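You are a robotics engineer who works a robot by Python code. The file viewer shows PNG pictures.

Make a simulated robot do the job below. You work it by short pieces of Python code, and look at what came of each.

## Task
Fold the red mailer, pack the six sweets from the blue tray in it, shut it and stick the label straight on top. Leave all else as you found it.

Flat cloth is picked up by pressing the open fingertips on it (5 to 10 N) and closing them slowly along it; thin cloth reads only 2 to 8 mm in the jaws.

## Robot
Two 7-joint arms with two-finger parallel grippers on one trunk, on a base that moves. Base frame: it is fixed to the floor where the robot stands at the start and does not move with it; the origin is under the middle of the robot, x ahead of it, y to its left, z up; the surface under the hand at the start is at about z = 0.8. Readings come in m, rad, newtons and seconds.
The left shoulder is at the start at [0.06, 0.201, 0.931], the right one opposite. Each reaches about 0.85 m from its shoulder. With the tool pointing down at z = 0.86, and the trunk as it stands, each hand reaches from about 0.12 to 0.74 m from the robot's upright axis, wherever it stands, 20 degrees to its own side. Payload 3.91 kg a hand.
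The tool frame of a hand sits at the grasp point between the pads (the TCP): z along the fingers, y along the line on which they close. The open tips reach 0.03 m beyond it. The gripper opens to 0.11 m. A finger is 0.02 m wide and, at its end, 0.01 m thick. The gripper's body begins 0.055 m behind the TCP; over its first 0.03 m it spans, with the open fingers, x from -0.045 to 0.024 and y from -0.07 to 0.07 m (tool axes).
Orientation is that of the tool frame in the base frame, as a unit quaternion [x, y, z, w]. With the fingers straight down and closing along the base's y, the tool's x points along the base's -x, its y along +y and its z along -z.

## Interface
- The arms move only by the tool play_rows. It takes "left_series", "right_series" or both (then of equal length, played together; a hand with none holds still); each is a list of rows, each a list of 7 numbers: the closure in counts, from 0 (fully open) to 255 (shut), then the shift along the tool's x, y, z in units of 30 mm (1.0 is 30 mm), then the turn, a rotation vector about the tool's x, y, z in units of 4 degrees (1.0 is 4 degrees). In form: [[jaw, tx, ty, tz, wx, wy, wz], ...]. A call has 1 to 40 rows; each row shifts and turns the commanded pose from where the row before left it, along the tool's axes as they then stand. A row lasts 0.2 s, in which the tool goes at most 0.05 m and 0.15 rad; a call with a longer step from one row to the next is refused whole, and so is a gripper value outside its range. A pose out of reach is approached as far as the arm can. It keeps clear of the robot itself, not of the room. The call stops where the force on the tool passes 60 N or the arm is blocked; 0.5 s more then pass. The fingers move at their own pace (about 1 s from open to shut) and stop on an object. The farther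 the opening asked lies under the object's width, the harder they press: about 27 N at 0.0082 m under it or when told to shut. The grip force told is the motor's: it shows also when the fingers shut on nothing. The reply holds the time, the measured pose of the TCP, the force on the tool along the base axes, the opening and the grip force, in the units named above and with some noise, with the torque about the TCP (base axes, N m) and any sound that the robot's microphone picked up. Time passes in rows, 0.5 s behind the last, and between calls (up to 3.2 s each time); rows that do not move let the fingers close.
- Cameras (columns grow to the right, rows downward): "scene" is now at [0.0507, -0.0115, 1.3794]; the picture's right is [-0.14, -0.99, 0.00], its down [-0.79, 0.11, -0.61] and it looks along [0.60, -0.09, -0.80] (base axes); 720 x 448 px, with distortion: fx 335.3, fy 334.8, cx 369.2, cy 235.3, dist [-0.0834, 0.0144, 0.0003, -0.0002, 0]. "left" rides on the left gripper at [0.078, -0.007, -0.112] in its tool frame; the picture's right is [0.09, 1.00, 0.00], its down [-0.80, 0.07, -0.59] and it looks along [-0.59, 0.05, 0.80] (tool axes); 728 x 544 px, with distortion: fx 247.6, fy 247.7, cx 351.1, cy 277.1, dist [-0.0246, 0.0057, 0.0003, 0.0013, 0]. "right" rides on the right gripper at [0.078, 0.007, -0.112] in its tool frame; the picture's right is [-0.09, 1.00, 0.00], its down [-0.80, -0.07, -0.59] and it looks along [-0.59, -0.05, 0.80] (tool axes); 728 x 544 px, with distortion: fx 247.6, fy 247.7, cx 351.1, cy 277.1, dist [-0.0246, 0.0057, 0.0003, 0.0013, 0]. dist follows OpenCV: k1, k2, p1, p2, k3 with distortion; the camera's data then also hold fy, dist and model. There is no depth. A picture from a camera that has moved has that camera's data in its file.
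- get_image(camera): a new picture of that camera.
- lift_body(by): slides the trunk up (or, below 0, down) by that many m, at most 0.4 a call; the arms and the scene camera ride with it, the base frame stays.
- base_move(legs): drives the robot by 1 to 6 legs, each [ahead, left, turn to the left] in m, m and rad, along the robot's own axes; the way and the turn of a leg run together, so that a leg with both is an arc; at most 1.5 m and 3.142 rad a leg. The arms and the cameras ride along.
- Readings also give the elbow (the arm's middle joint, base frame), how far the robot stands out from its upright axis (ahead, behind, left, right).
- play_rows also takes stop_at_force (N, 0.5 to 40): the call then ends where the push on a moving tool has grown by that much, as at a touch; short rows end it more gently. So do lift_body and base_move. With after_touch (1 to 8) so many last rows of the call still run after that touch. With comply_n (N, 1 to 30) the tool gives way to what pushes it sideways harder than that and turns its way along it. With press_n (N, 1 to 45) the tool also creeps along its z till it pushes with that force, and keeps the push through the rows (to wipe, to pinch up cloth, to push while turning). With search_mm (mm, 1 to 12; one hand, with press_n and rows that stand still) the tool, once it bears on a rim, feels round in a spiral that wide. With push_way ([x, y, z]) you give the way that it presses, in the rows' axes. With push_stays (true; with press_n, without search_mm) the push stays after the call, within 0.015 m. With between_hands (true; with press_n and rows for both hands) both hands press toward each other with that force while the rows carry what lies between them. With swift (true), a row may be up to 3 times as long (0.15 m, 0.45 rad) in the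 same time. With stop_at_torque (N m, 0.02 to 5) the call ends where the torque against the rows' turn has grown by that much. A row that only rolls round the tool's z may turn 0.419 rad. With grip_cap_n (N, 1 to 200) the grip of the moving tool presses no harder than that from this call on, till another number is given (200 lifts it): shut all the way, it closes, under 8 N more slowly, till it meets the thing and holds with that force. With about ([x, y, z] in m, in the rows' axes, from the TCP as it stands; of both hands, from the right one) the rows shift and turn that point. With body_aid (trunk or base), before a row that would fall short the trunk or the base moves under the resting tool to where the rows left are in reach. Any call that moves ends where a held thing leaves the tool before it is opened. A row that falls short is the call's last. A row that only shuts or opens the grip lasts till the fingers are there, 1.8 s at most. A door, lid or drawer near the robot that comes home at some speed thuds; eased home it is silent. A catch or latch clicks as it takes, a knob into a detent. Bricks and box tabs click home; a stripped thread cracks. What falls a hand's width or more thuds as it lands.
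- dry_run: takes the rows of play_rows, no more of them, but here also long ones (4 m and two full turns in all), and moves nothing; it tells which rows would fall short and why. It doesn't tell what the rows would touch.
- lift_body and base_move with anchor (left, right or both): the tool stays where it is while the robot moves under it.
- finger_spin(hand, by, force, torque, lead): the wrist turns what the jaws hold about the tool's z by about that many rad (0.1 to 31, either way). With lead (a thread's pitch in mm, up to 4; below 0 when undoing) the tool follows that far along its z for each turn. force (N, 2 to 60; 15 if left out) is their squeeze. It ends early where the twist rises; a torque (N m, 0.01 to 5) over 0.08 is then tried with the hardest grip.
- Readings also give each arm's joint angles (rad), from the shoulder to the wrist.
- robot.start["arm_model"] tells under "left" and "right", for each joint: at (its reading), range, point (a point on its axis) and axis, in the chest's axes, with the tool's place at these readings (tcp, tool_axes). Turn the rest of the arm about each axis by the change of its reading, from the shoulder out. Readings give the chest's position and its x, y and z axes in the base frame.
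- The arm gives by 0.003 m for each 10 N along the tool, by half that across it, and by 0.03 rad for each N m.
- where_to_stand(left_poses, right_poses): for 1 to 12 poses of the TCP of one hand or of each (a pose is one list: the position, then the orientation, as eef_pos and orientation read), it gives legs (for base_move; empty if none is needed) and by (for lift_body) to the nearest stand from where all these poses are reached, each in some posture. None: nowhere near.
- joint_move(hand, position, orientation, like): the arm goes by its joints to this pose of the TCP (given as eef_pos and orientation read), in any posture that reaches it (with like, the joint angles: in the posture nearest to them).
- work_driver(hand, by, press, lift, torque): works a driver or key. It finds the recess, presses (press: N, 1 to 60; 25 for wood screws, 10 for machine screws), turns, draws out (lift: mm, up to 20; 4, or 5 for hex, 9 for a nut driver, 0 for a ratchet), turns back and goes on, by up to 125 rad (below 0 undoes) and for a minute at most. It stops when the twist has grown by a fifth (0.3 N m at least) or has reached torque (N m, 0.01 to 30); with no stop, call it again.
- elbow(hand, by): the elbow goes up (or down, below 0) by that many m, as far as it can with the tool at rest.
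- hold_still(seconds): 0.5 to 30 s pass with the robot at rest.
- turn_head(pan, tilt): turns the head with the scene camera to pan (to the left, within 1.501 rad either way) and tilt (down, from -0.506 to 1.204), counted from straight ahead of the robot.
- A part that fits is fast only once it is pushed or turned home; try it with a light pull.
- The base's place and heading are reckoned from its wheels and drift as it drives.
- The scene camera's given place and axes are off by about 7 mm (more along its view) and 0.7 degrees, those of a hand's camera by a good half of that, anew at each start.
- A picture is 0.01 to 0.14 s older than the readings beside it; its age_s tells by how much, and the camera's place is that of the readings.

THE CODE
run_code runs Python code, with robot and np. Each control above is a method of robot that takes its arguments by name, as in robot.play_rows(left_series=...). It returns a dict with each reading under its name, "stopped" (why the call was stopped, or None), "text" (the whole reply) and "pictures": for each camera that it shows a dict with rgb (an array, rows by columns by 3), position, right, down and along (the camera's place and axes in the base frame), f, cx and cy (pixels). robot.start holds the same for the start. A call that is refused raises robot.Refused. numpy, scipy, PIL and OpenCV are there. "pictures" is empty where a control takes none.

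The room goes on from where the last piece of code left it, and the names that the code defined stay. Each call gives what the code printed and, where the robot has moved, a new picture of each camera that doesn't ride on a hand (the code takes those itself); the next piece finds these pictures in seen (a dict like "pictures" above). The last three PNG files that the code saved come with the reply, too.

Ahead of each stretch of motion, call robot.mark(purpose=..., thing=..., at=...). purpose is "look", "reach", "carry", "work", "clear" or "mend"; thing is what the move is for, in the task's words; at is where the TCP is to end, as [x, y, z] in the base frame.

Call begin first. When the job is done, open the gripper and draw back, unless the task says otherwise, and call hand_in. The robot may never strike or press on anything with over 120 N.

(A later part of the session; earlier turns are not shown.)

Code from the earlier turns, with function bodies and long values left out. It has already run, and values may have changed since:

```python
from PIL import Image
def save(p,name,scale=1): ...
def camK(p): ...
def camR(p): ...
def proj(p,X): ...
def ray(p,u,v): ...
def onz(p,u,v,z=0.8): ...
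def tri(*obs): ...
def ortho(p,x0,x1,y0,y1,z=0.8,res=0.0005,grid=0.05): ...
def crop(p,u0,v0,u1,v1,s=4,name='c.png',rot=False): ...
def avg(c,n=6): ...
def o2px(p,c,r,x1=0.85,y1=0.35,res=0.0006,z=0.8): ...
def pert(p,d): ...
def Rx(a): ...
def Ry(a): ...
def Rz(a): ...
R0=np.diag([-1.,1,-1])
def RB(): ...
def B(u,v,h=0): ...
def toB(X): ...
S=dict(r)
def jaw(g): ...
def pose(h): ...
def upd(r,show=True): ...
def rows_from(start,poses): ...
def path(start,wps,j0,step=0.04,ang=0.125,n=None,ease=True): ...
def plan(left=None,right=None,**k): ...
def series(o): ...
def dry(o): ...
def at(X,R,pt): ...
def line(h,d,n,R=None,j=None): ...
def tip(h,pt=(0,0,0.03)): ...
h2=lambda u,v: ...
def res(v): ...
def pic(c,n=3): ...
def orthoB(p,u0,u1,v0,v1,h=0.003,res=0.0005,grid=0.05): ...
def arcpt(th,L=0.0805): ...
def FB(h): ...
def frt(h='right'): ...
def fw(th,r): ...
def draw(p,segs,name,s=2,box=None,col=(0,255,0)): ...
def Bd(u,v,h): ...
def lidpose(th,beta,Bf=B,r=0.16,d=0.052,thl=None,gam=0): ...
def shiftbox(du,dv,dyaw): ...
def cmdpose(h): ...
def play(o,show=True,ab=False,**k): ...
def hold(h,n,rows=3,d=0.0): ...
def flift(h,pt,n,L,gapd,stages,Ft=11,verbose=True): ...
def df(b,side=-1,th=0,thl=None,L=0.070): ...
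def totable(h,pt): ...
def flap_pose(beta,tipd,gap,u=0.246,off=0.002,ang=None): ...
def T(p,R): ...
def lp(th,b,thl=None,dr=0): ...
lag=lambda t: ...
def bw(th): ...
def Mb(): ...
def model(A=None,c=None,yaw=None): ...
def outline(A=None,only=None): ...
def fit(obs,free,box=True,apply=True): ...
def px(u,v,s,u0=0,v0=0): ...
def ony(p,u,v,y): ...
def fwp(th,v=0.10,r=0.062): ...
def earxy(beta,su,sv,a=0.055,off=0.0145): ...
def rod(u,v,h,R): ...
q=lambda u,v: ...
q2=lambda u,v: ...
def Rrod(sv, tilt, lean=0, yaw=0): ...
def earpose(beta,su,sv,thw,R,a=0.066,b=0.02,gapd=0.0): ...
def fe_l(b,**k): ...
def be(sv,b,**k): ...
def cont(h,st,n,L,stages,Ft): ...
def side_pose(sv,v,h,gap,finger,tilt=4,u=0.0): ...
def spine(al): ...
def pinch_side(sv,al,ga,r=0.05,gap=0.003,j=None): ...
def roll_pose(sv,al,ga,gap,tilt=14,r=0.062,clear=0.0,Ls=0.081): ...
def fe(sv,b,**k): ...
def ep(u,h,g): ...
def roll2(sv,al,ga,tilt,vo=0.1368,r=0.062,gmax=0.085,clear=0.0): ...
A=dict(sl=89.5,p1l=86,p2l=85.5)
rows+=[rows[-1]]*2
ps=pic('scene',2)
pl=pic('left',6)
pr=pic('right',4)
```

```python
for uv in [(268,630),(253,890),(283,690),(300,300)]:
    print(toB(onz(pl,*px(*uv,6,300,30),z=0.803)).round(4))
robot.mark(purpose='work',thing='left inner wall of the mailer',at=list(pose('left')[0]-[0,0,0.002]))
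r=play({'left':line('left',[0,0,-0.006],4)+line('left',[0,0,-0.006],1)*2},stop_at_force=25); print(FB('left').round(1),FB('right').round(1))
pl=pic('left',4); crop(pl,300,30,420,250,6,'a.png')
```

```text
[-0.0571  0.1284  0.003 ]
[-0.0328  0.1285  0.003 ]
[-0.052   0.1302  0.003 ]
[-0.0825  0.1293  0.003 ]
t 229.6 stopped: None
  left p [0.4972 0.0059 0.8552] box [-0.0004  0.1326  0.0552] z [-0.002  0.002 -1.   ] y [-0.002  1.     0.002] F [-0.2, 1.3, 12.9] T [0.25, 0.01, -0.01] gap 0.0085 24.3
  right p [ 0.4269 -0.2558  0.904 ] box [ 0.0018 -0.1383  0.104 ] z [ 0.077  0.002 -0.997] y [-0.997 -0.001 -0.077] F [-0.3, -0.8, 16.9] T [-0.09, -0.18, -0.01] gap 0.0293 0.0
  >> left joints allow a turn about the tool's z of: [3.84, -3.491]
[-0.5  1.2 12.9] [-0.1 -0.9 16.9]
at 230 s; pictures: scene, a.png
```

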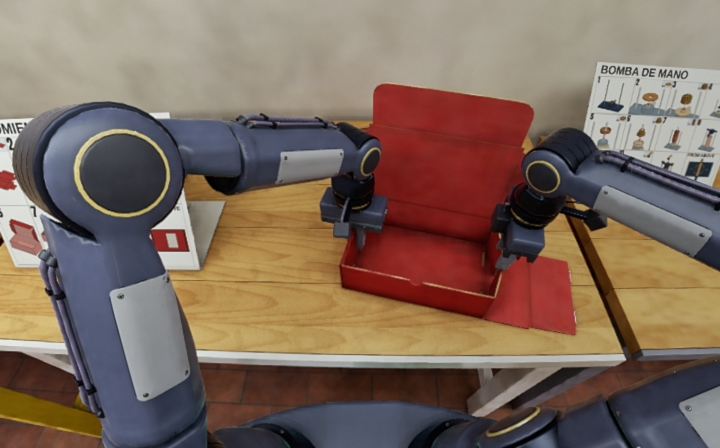

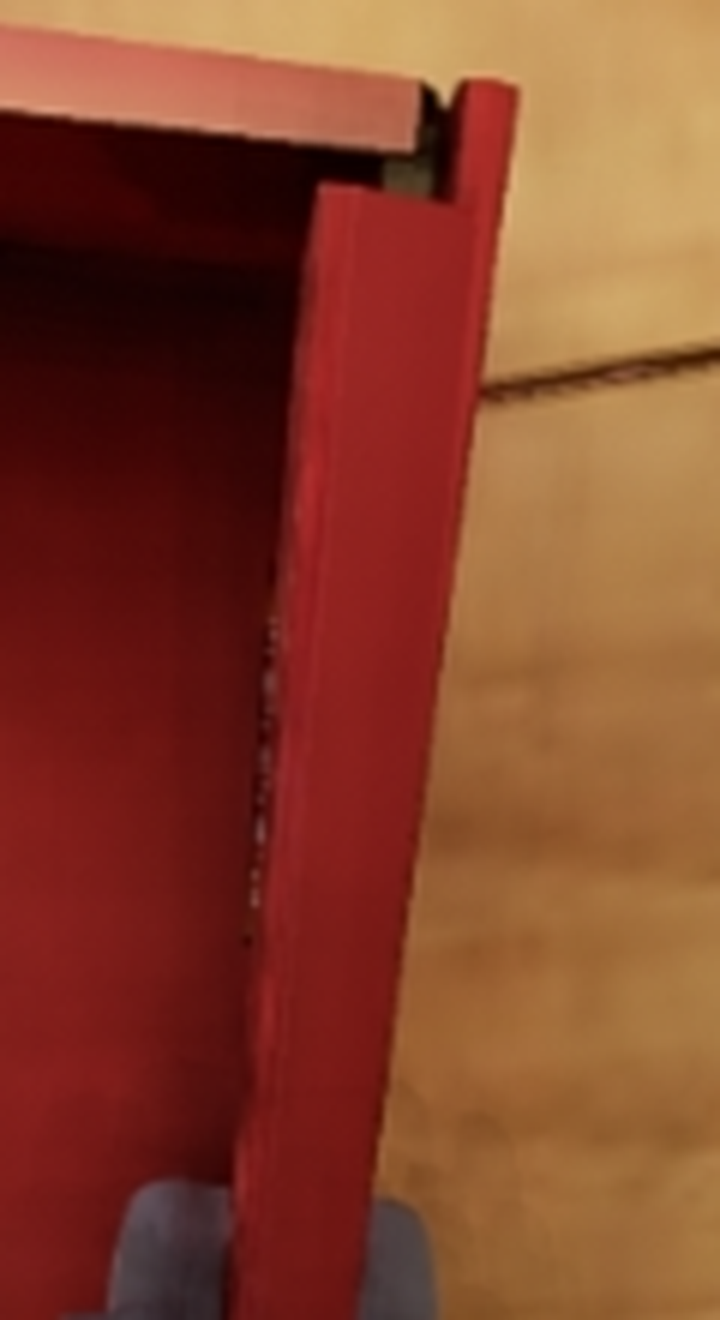

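```python
print(r['text']); print([k for k in r])
ps=pic('scene',6); crop(ps,325,215,395,300,12,'a.png')
```

```text
t: 229.6
left_eef_pos: [0.4972, 0.0059, 0.8552]
left_orientation: [0.134, 0.991, 0.001, -0.001]
left_contact_force: [-0.2, 1.3, 12.9]
left_mean force: [-0.06, 1.88, 13.03]
left_wrist_torque: [0.25, 0.01, -0.01]
left_finger_gap: 0.0085
left_grip_force: 24.3
left_joint angles: [-0.52, 0.703, 0.002, 1.578, -0.349, 1.066, 0.452]
left_elbow: [0.2925, 0.1884, 1.2103]
right_eef_pos: [0.4269, -0.2558, 0.904]
right_orientation: [-0.605, 0.795, -0.03, 0.024]
right_contact_force: [-0.3, -0.8, 16.9]
right_mean force: [-0.25, -1.31, 16.1]
right_wrist_torque: [-0.09, -0.18, -0.01]
right_finger_gap: 0.0293
right_grip_force: 0.0
right_joint angles: [1.143, 0.497, 1.522, 1.972, -0.895, 1.358, -0.625]
right_elbow: [0.1718, -0.4417, 1.1564]
left joints allow a turn about the tool's z of: [3.84, -3.491]
trunk travel left (down, up): [-0.374, 0.216]
robot x, y, heading: [0.0451, 0.0013, -0.001]
stands out: [0.51, 0.287, 0.296, 0.523]
chest position: [0.0428, -0.0012, 0.93]
chest axes: [[1.0, 0.0007, -0.0003], [-0.0007, 1.0, 0.0004], [0.0003, -0.0004, 1.0]]
head pan, tilt: [-0.03, 0.901]
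['stopped', 'text', 't', 'left_eef_pos', 'left_orientation', 'left_contact_force', 'left_mean force', 'left_wrist_torque', 'left_finger_gap', 'left_grip_force', 'left_joint angles', 'left_elbow', 'right_eef_pos', 'right_orientation', 'right_contact_force', 'right_mean force', 'right_wrist_torque', 'right_finger_gap', 'right_grip_force', 'right_joint angles', 'right_elbow', "left joints allow a turn about the tool's z of", 'trunk travel left (down, up)', 'robot x, y, heading', 'stands out', 'chest position', 'chest axes', 'head pan, tilt', 'pictures']
at 230 s; pictures: a.png
```

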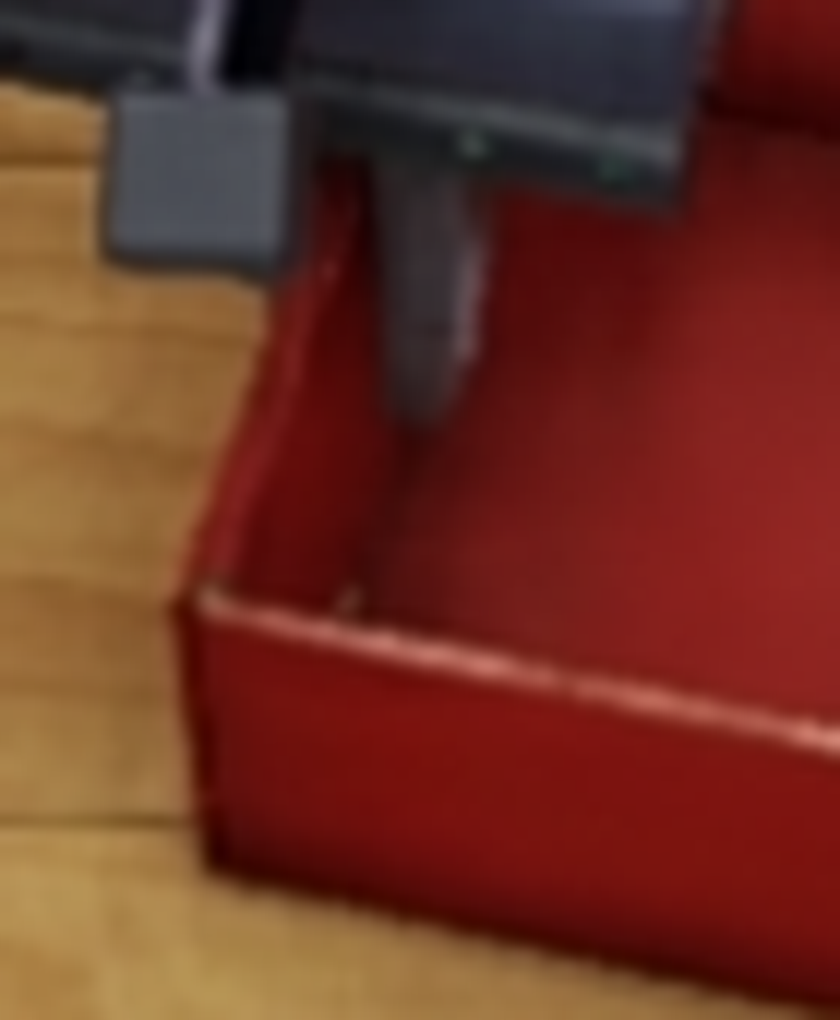

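```python
robot.mark(purpose='work',thing='left inner wall of the mailer',at=list(pose('left')[0]-[0,0,0.01]))
r=play({'left':line('left',[0,0,-0.012],6)},grip_cap_n=12,stop_at_force=30); print(FB('left').round(1),FB('right').round(1)); print([k for k in r if 'sound' in k or 'hear' in k])
pl=pic('left',4); crop(pl,300,0,420,250,6,'a.png')
```

```text
t 231.2 stopped: None
  left p [0.4986 0.0061 0.8448] box [0.0009 0.1332 0.0448] z [ 0.007  0.005 -1.   ] y [-0.002  1.     0.005] F [-0.5, 2.9, 14.2] T [0.06, 0.02, 0.01] gap 0.009 11.9
  right p [ 0.4268 -0.2558  0.9039] box [ 0.0017 -0.1384  0.1039] z [ 0.08  -0.    -0.997] y [-0.997 -0.002 -0.08 ] F [-0.7, -0.5, 15.0] T [-0.05, -0.26, -0.02] gap 0.0293 0.1
  >> left joints allow a turn about the tool's z of: [3.84, -3.491]
[-1.3  2.7 14.2] [-0.5 -0.7 15. ]
[]
at 231 s; pictures: scene, a.png
```

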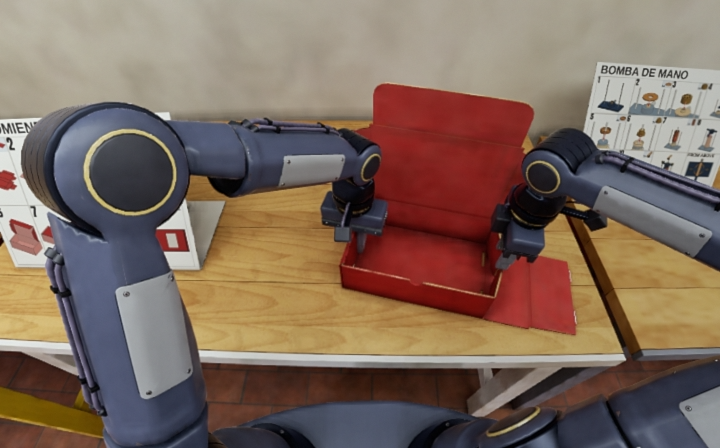

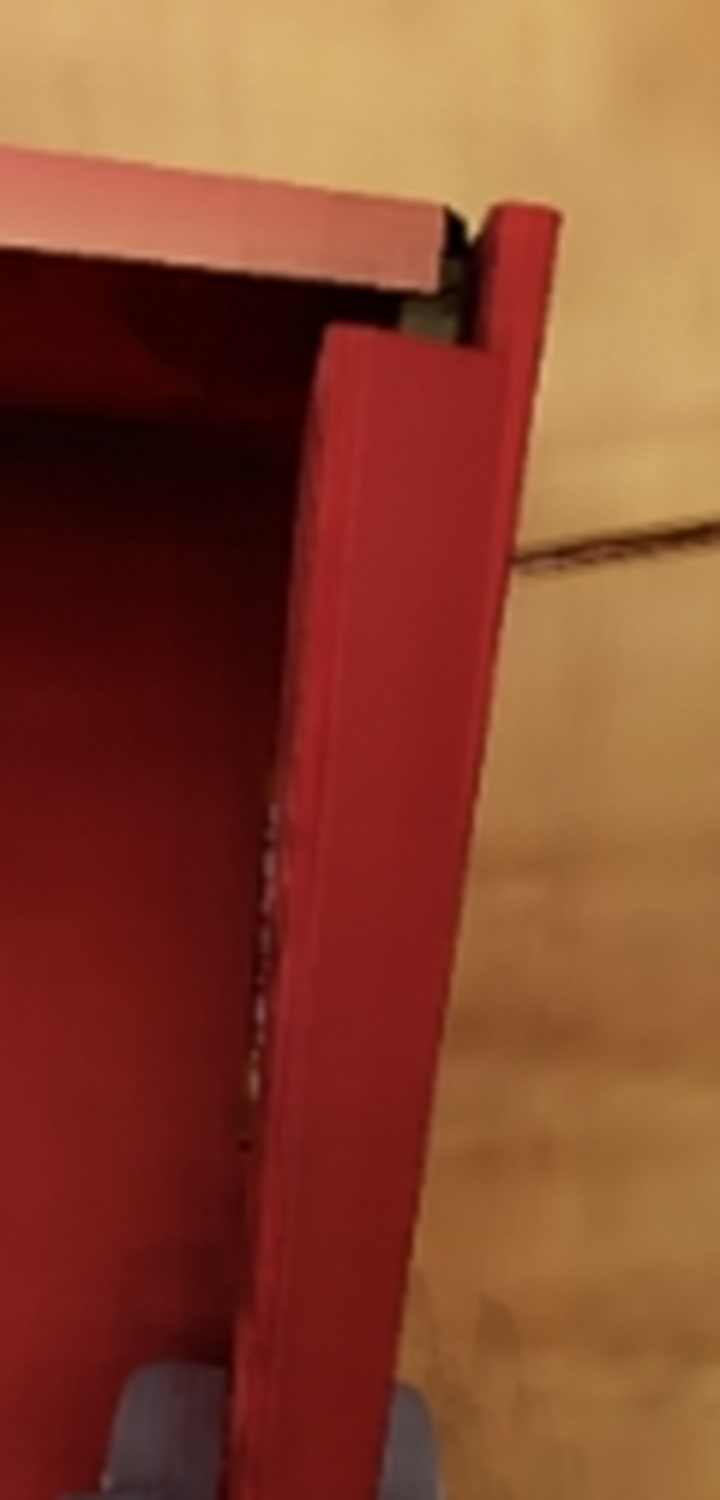

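```python
p0,Rl0=pose('left'); X=p0+Rl0@[0,0,0.026]
rows=[]
for i,th in enumerate([4,9,14,18,19]):
    R=RB()@Ry(-th)@R0; rows.append((at(X,R,[0,0,0.026]),R,255))
R=rows[-1][1]; print('palm edge',toB(rows[-1][0]+R@[0.024,0,-0.055]).round(4),'cam',toB(rows[-1][0]+R@[0.078,0,-0.112]).round(4),'tip',toB(rows[-1][0]+R@[0.01,0,0.03]).round(4))
rows+=[(rows[-1][0]-[0,0,0.0025*k],R,255) for k in range(1,6)]
dry({'left':rows})
robot.mark(purpose='work',thing='left inner wall of the mailer',at=list(rows[-1][0]))
r=play({'left':rows[:5]}); print(FB('left').round(1))
p0,R=pose('left'); print('palm',toB(p0+R@[0.024,0,-0.055]).round(4))
r=play({'left':line('left',[0,0,-0.013],6)},stop_at_force=25); print(FB('left').round(1),FB('right').round(1))
p0,R=pose('left'); print('palm',toB(p0+R@[0.024,0,-0.055]).round(4),'tip',toB(p0+R@[0.01,0,0.03]).round(4))
pl=pic('left',4); save(pl,'a.png',2)
```

```text
palm edge [-0.048   0.1333  0.0876] cam [-0.1176  0.1333  0.1239] tip [-0.0071  0.1333  0.0118]
every row is in reach
t 232.4 stopped: None
  left p [0.4929 0.0085 0.8394] box [-0.0052  0.134   0.0394] z [ 0.285  0.001 -0.958] y [-0.003  1.     0.   ] F [8.2, 1.3, 10.0] T [0.65, 1.05, 0.21] gap 0.0089 12.4
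  right p [ 0.4271 -0.2558  0.904 ] box [ 0.002  -0.1383  0.104 ] z [ 0.077 -0.001 -0.997] y [-0.997 -0.004 -0.077] F [-1.6, -0.8, 16.8] T [-0.08, -0.13, 0.04] gap 0.0293 0.0
  >> left joints allow a turn about the tool's z of: [4.189, -3.665]
[ 7.6  3.4 10. ]
palm [-0.0439  0.1338  0.0853]
t 234.3 stopped: stopped in row 6 (left hand): the force on the tool changed by as much as was asked; the commanded pose now lies on the row's line, as far along as the tool got
  left p [0.4925 0.0084 0.8386] box [-0.0056  0.1338  0.0386] z [ 0.285  0.001 -0.958] y [-0.003  1.     0.   ] F [1.5, 1.2, 3.1] T [0.09, 0.41, -0.02] gap 0.009 12.2
  right p [ 0.4276 -0.2569  0.9035] box [ 0.0028 -0.1392  0.1035] z [ 0.081  0.001 -0.997] y [-0.997 -0.005 -0.081] F [0.6, -0.6, 3.8] T [0.01, -0.05, 0.01] gap 0.0298 0.1
  >> left joints allow a turn about the tool's z of: [4.014, -3.665]
  >> stopped in row 6 (left hand): the force on the tool changed by as much as was asked; the commanded pose now lies on the row's line, as far along as the tool got
[1.1 1.6 3.1] [ 0.7 -0.4  3.8]
palm [-0.0443  0.1336  0.0845] tip [-0.0066  0.1338  0.007 ]
at 234 s; pictures: scene, a.png
```

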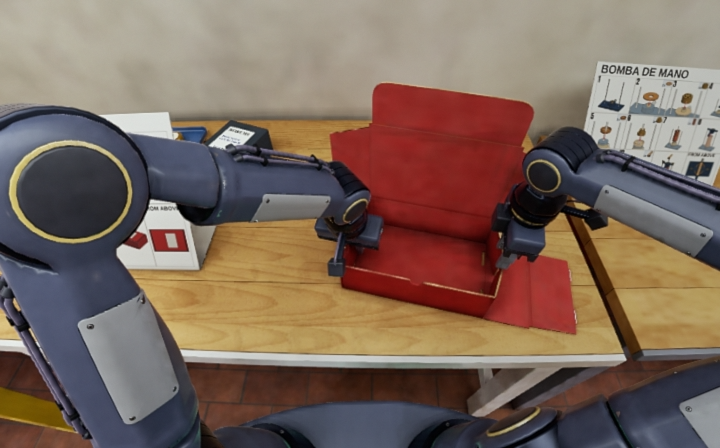

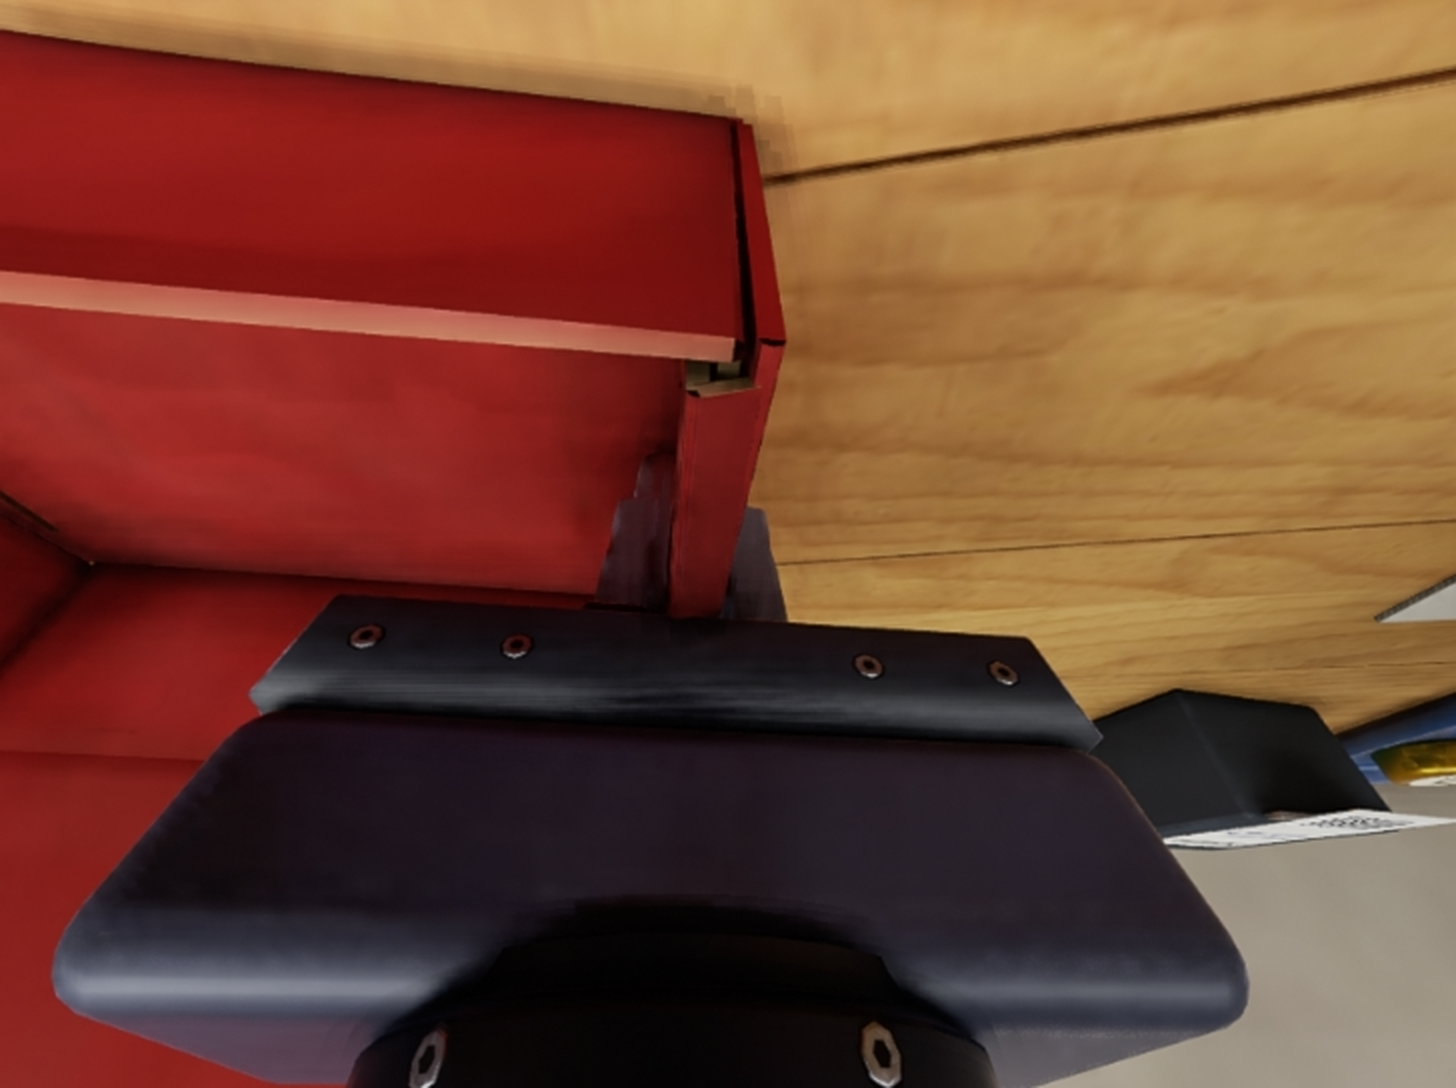

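```python
pl=pic('left',10)
im=pl['rgb'][140:240,315:410].astype(float)
im=255*(im/255)**0.6
Image.fromarray(im.astype(np.uint8)).resize((95*12,100*12),Image.LANCZOS).save('a.png')
im=pl['rgb'][45:240,315:410].astype(float); im=255*(im/255)**0.6
Image.fromarray(im.astype(np.uint8)).resize((95*6,195*6),Image.LANCZOS).save('b.png')
print(toB(pl['position']))
pr=pic('right',6); save(pr,'c.png',2)
```

```text
[-0.10936241  0.13199444  0.12407602]
at 234 s; pictures: a.png, b.png, c.png
```

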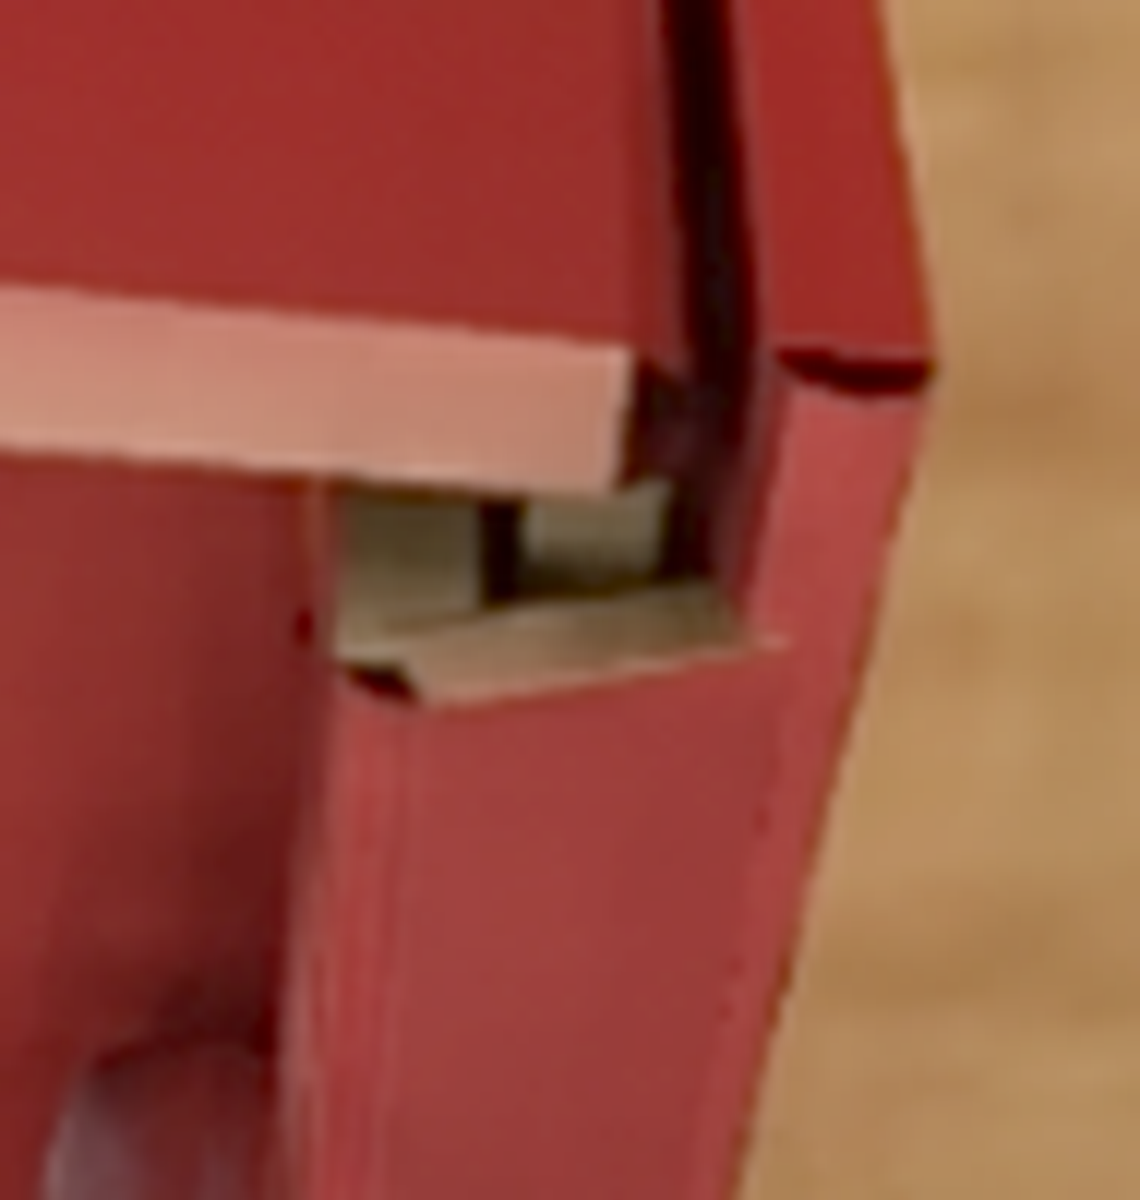

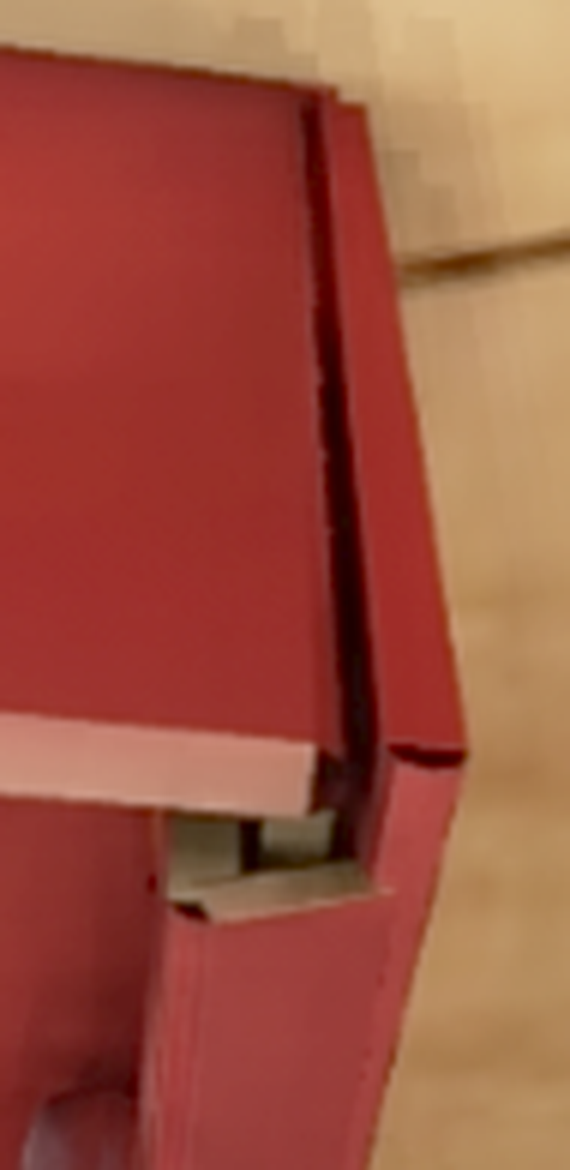

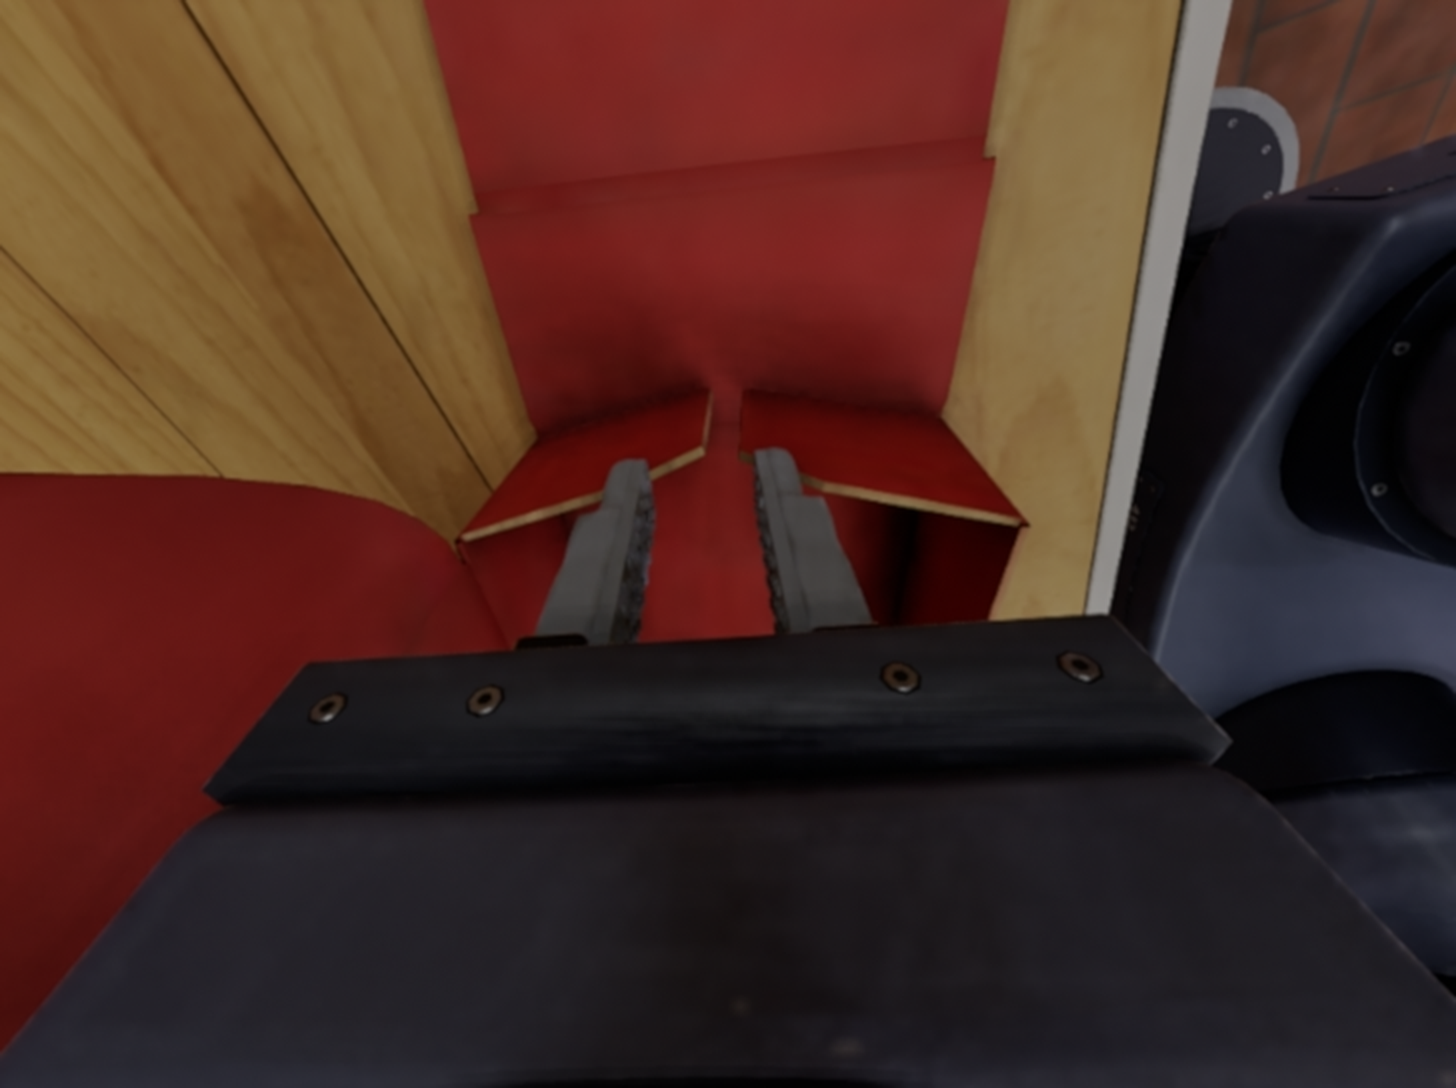

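```python
p0,R=pose('left'); X=B(-0.01,0.1338,0.008); pt=R.T@(X-p0)
rows=[]
for t in (1.2,2.4,3.5,3.5):
    Q=RB()@Rx(t)@RB().T@R; rows.append((at(X,Q,pt),Q,255))
robot.mark(purpose='work',thing='left inner wall of the mailer',at=list(rows[-1][0]))
r=play({'left':rows},grip_cap_n=18); print(FB('left').round(1),(RB().T@S['left_wrist_torque']).round(2))
p0,R=pose('left'); print('palm',toB(p0+R@[0.024,0,-0.055]).round(4))
r=play({'left':line('left',[0,0,-0.011],5)+line('left',[0,0,-0.011],1)*2}); print(FB('left').round(1),(RB().T@S['left_wrist_torque']).round(2))
p0,R=pose('left'); print('palm',toB(p0+R@[0.024,0,-0.055]).round(4),'tip',toB(p0+R@[0.01,0,0.03]).round(4))
def zoom(p,u0,v0,u1,v1,s,name,g=0.6):
    im=255*(p['rgb'][v0:v1,u0:u1].astype(float)/255)**g
    Image.fromarray(im.astype(np.uint8)).resize(((u1-u0)*s,(v1-v0)*s),Image.LANCZOS).save(name)
pl=pic('left',6); zoom(pl,315,140,410,240,10,'a.png'); save(pl,'b.png',1.5)
```

```text
t 235.3 stopped: None
  left p [0.492  0.0067 0.8388] box [-0.0056  0.132   0.0388] z [ 0.283  0.018 -0.959] y [0.    1.    0.019] F [1.4, 2.5, 4.8] T [-1.07, 0.9, -0.34] gap 0.0091 15.9
  right p [ 0.4277 -0.2567  0.9035] box [ 0.0028 -0.139   0.1035] z [ 0.081  0.001 -0.997] y [-0.997 -0.005 -0.081] F [1.1, -0.6, 4.3] T [-0.03, -0.05, 0.04] gap 0.0299 0.1
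  >> left joints allow a turn about the tool's z of: [4.014, -3.665]
[0.7 2.8 4.8] [-1.27  0.58 -0.34]
palm [-0.0442  0.1312  0.0847]
t 236.7 stopped: None
  left p [0.4925 0.007  0.8402] box [-0.0052  0.1324  0.0402] z [ 0.288  0.014 -0.958] y [0.003 1.    0.016] F [-0.3, 6.6, 29.5] T [-0.87, 1.2, -0.27] gap 0.0091 17.0
  right p [ 0.4276 -0.2566  0.9035] box [ 0.0027 -0.1389  0.1035] z [ 0.084  0.002 -0.996] y [-0.996 -0.004 -0.084] F [1.8, -1.0, 3.6] T [-0.04, -0.02, 0.01] gap 0.0296 0.1
  >> left joints allow a turn about the tool's z of: [4.189, -3.665]
[-2.1  6.3 29.5] [-1.16  0.92 -0.27]
palm [-0.044   0.1318  0.086 ] tip [-0.0062  0.1329  0.0086]
at 237 s; pictures: scene, a.png, b.png
```

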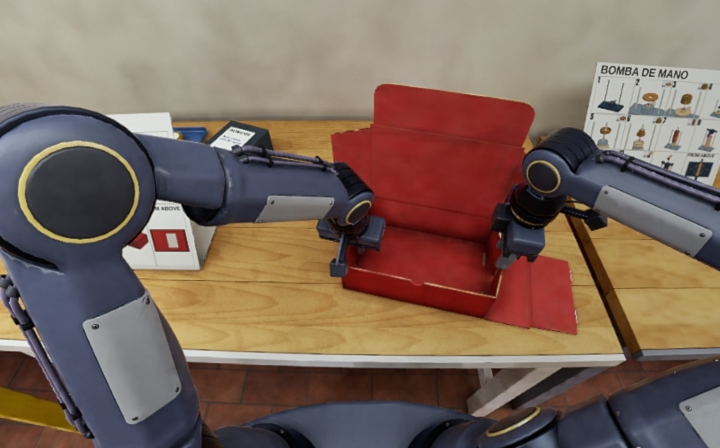

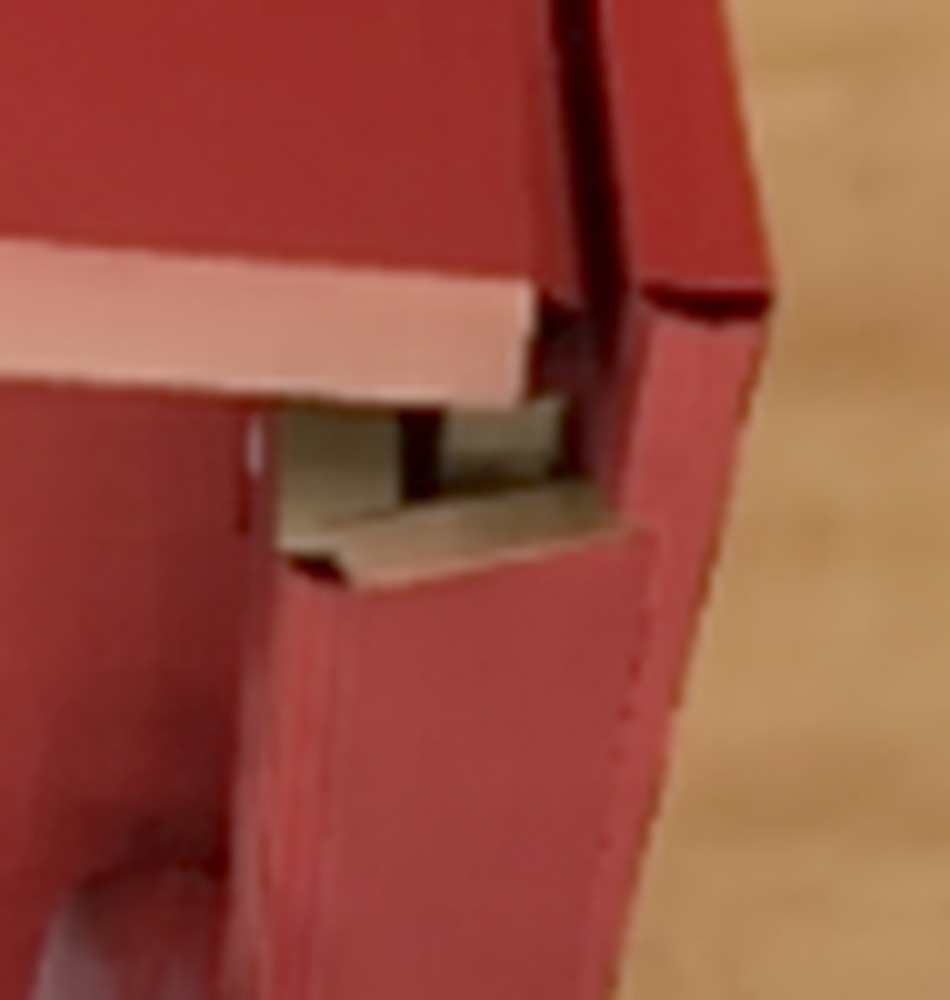

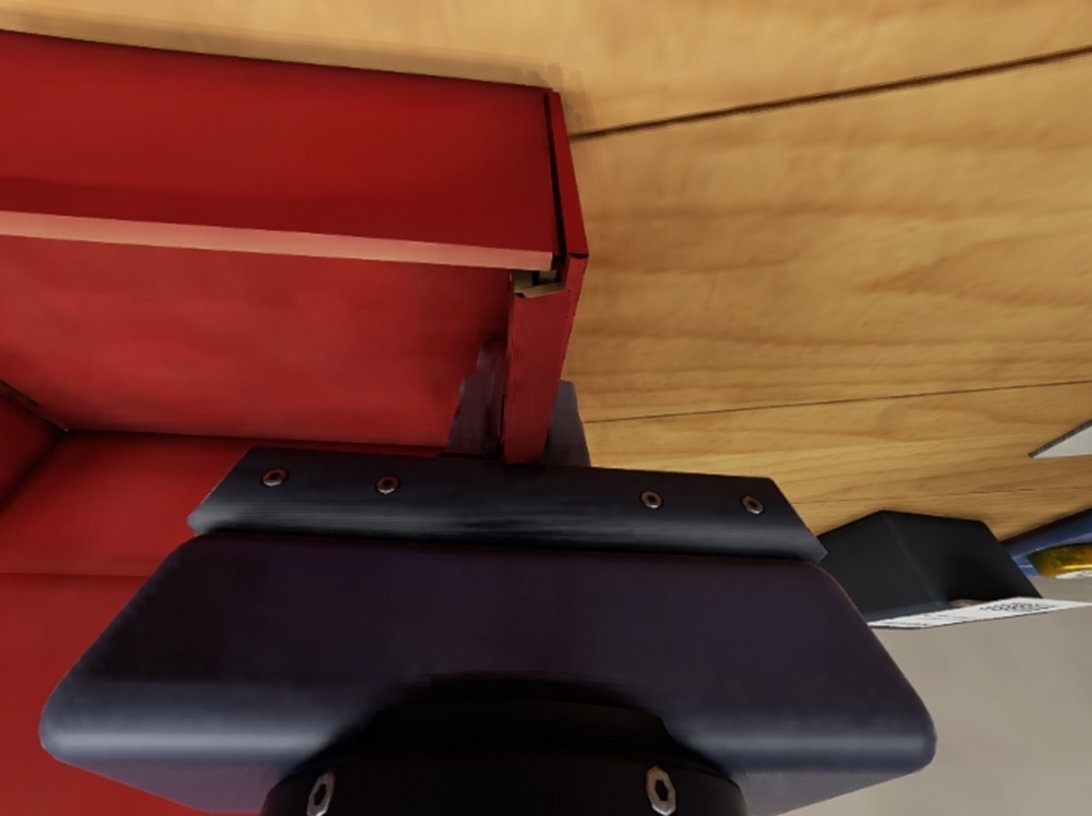

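```python
p0,R=pose('left'); X=B(-0.04,0.131,0.085); pt=R.T@(X-p0)
rows=[]
for t,g in ((-1,0.0125),(-2.2,0.0125),(-2.2,0.0125),(-2.2,0.0125)):
    Q=RB()@Rx(t)@RB().T@R; rows.append((at(X,Q,pt),Q,jaw(g)))
robot.mark(purpose='work',thing='left inner wall of the mailer',at=list(rows[-1][0]))
r=play({'left':rows},grip_cap_n=200); print(FB('left').round(1),(RB().T@S['left_wrist_torque']).round(2))
p0,R=pose('left'); print('palm',toB(p0+R@[0.024,0,-0.055]).round(4),'tip',toB(p0+R@[0.01,0,0.03]).round(4))
pl=pic('left',6); zoom(pl,315,140,410,240,10,'a.png'); save(pl,'b.png',1.5)
```

```text
t 237.8 stopped: None
  left p [0.4913 0.0055 0.8363] box [-0.006   0.1307  0.0363] z [ 0.283  0.007 -0.959] y [-0.002  1.     0.006] F [0.5, 5.1, 25.2] T [-0.12, 0.96, -0.21] gap 0.0125 0.1
  right p [ 0.4276 -0.2567  0.9035] box [ 0.0027 -0.139   0.1035] z [ 0.084  0.002 -0.996] y [-0.996 -0.004 -0.084] F [1.9, -1.3, 4.6] T [-0.09, -0.04, 0.01] gap 0.0301 0.1
  >> left joints allow a turn about the tool's z of: [4.189, -3.665]
[-0.9  5.  25.2] [-0.37  0.89 -0.21]
palm [-0.0445  0.1303  0.0823] tip [-0.0071  0.1309  0.0047]
at 238 s; pictures: scene, a.png, b.png
```

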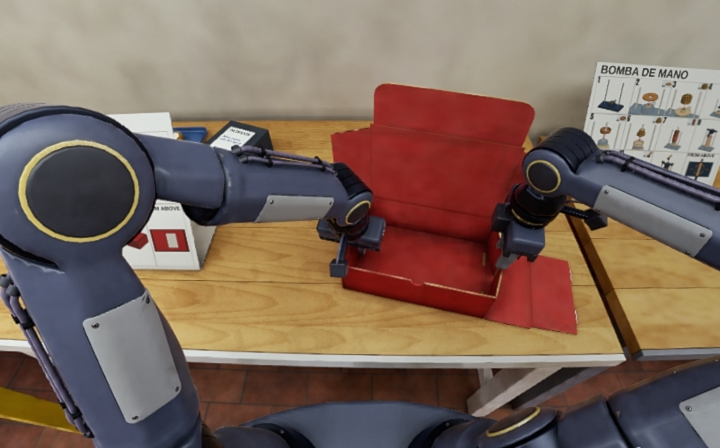

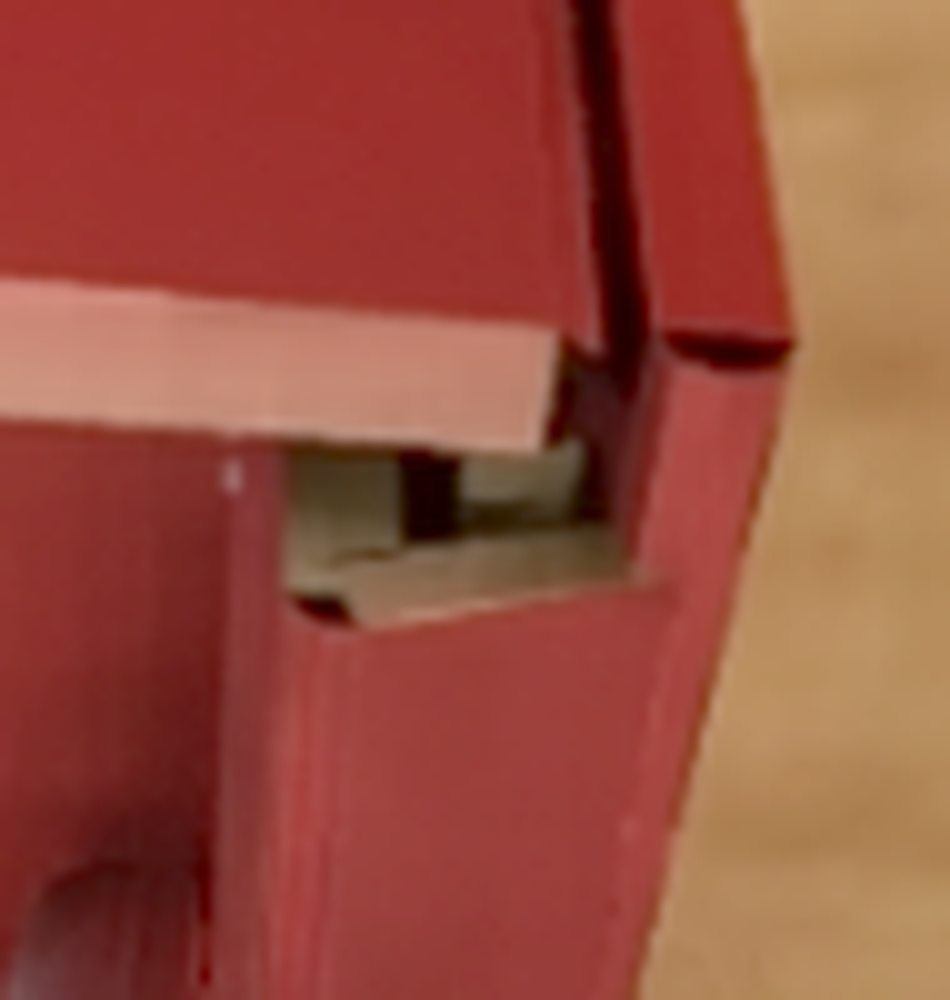

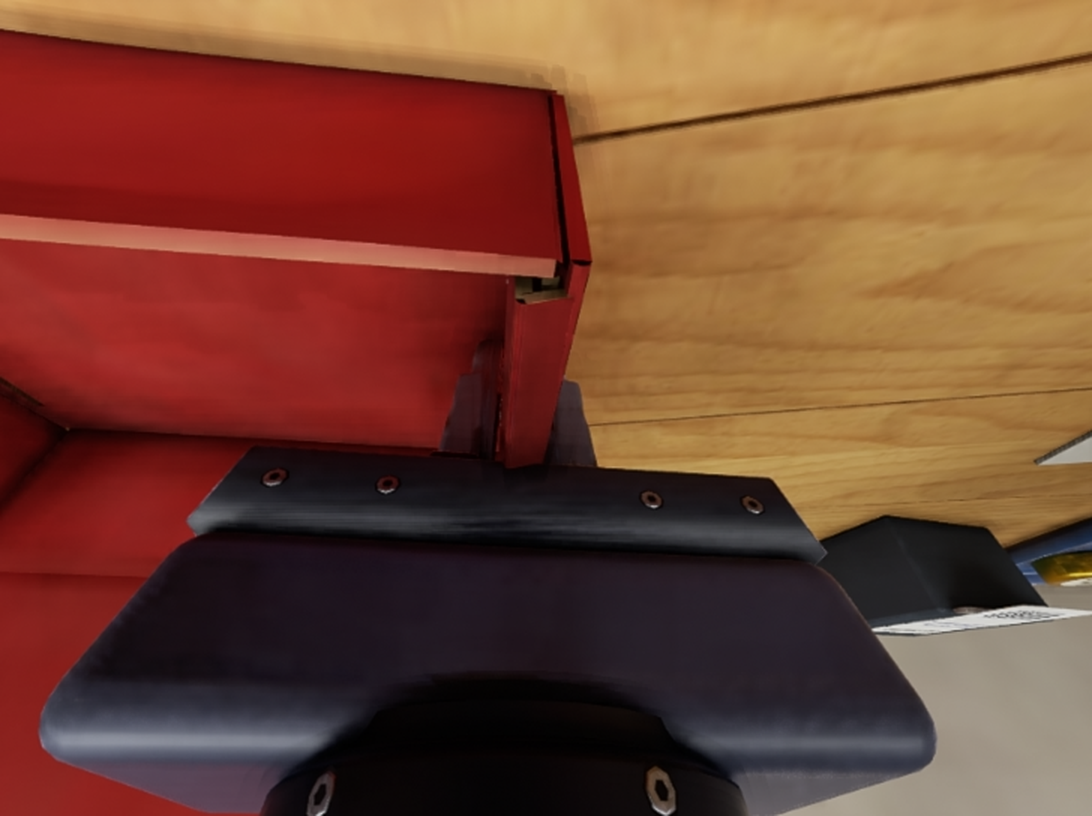

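```python
p0,R=pose('left'); X=p0+R@[0.024,0,-0.055]; pt=np.array([0.024,0,-0.055])
rows=[]
for t in (0.7,1.4,2.1,2.8,3.5,4.0,4.0):
    Q=RB()@Rx(t)@RB().T@R; rows.append((at(X,Q,pt),Q,jaw(0.0125)))
robot.mark(purpose='work',thing='left inner wall of the mailer',at=list(rows[-1][0]))
r=play({'left':rows}); print(FB('left').round(1),(RB().T@S['left_wrist_torque']).round(2))
p0,R=pose('left'); print('palm',toB(p0+R@[0.024,0,-0.055]).round(4),'tip',toB(p0+R@[0.01,0,0.03]).round(4))
pl=pic('left',6); zoom(pl,315,140,410,240,10,'a.png'); save(pl,'b.png',1.5)
```

```text
t 239.3 stopped: None
  left p [0.4913 0.0056 0.8365] box [-0.006   0.1308  0.0365] z [ 0.277  0.053 -0.959] y [0.011 0.998 0.058] F [-2.7, 1.7, 24.5] T [-0.73, 1.11, -0.47] gap 0.0144 5.6
  right p [ 0.4276 -0.257   0.9036] box [ 0.0028 -0.1393  0.1036] z [ 0.084  0.002 -0.996] y [-0.996 -0.004 -0.084] F [2.4, -0.6, 4.2] T [0.0, -0.04, -0.01] gap 0.0302 0.0
  >> left joints allow a turn about the tool's z of: [4.189, -3.665]
[-3.1  0.9 24.5] [-1.    0.87 -0.47]
palm [-0.0443  0.1285  0.0827] tip [-0.0073  0.1326  0.005 ]
at 239 s; pictures: scene, a.png, b.png
```

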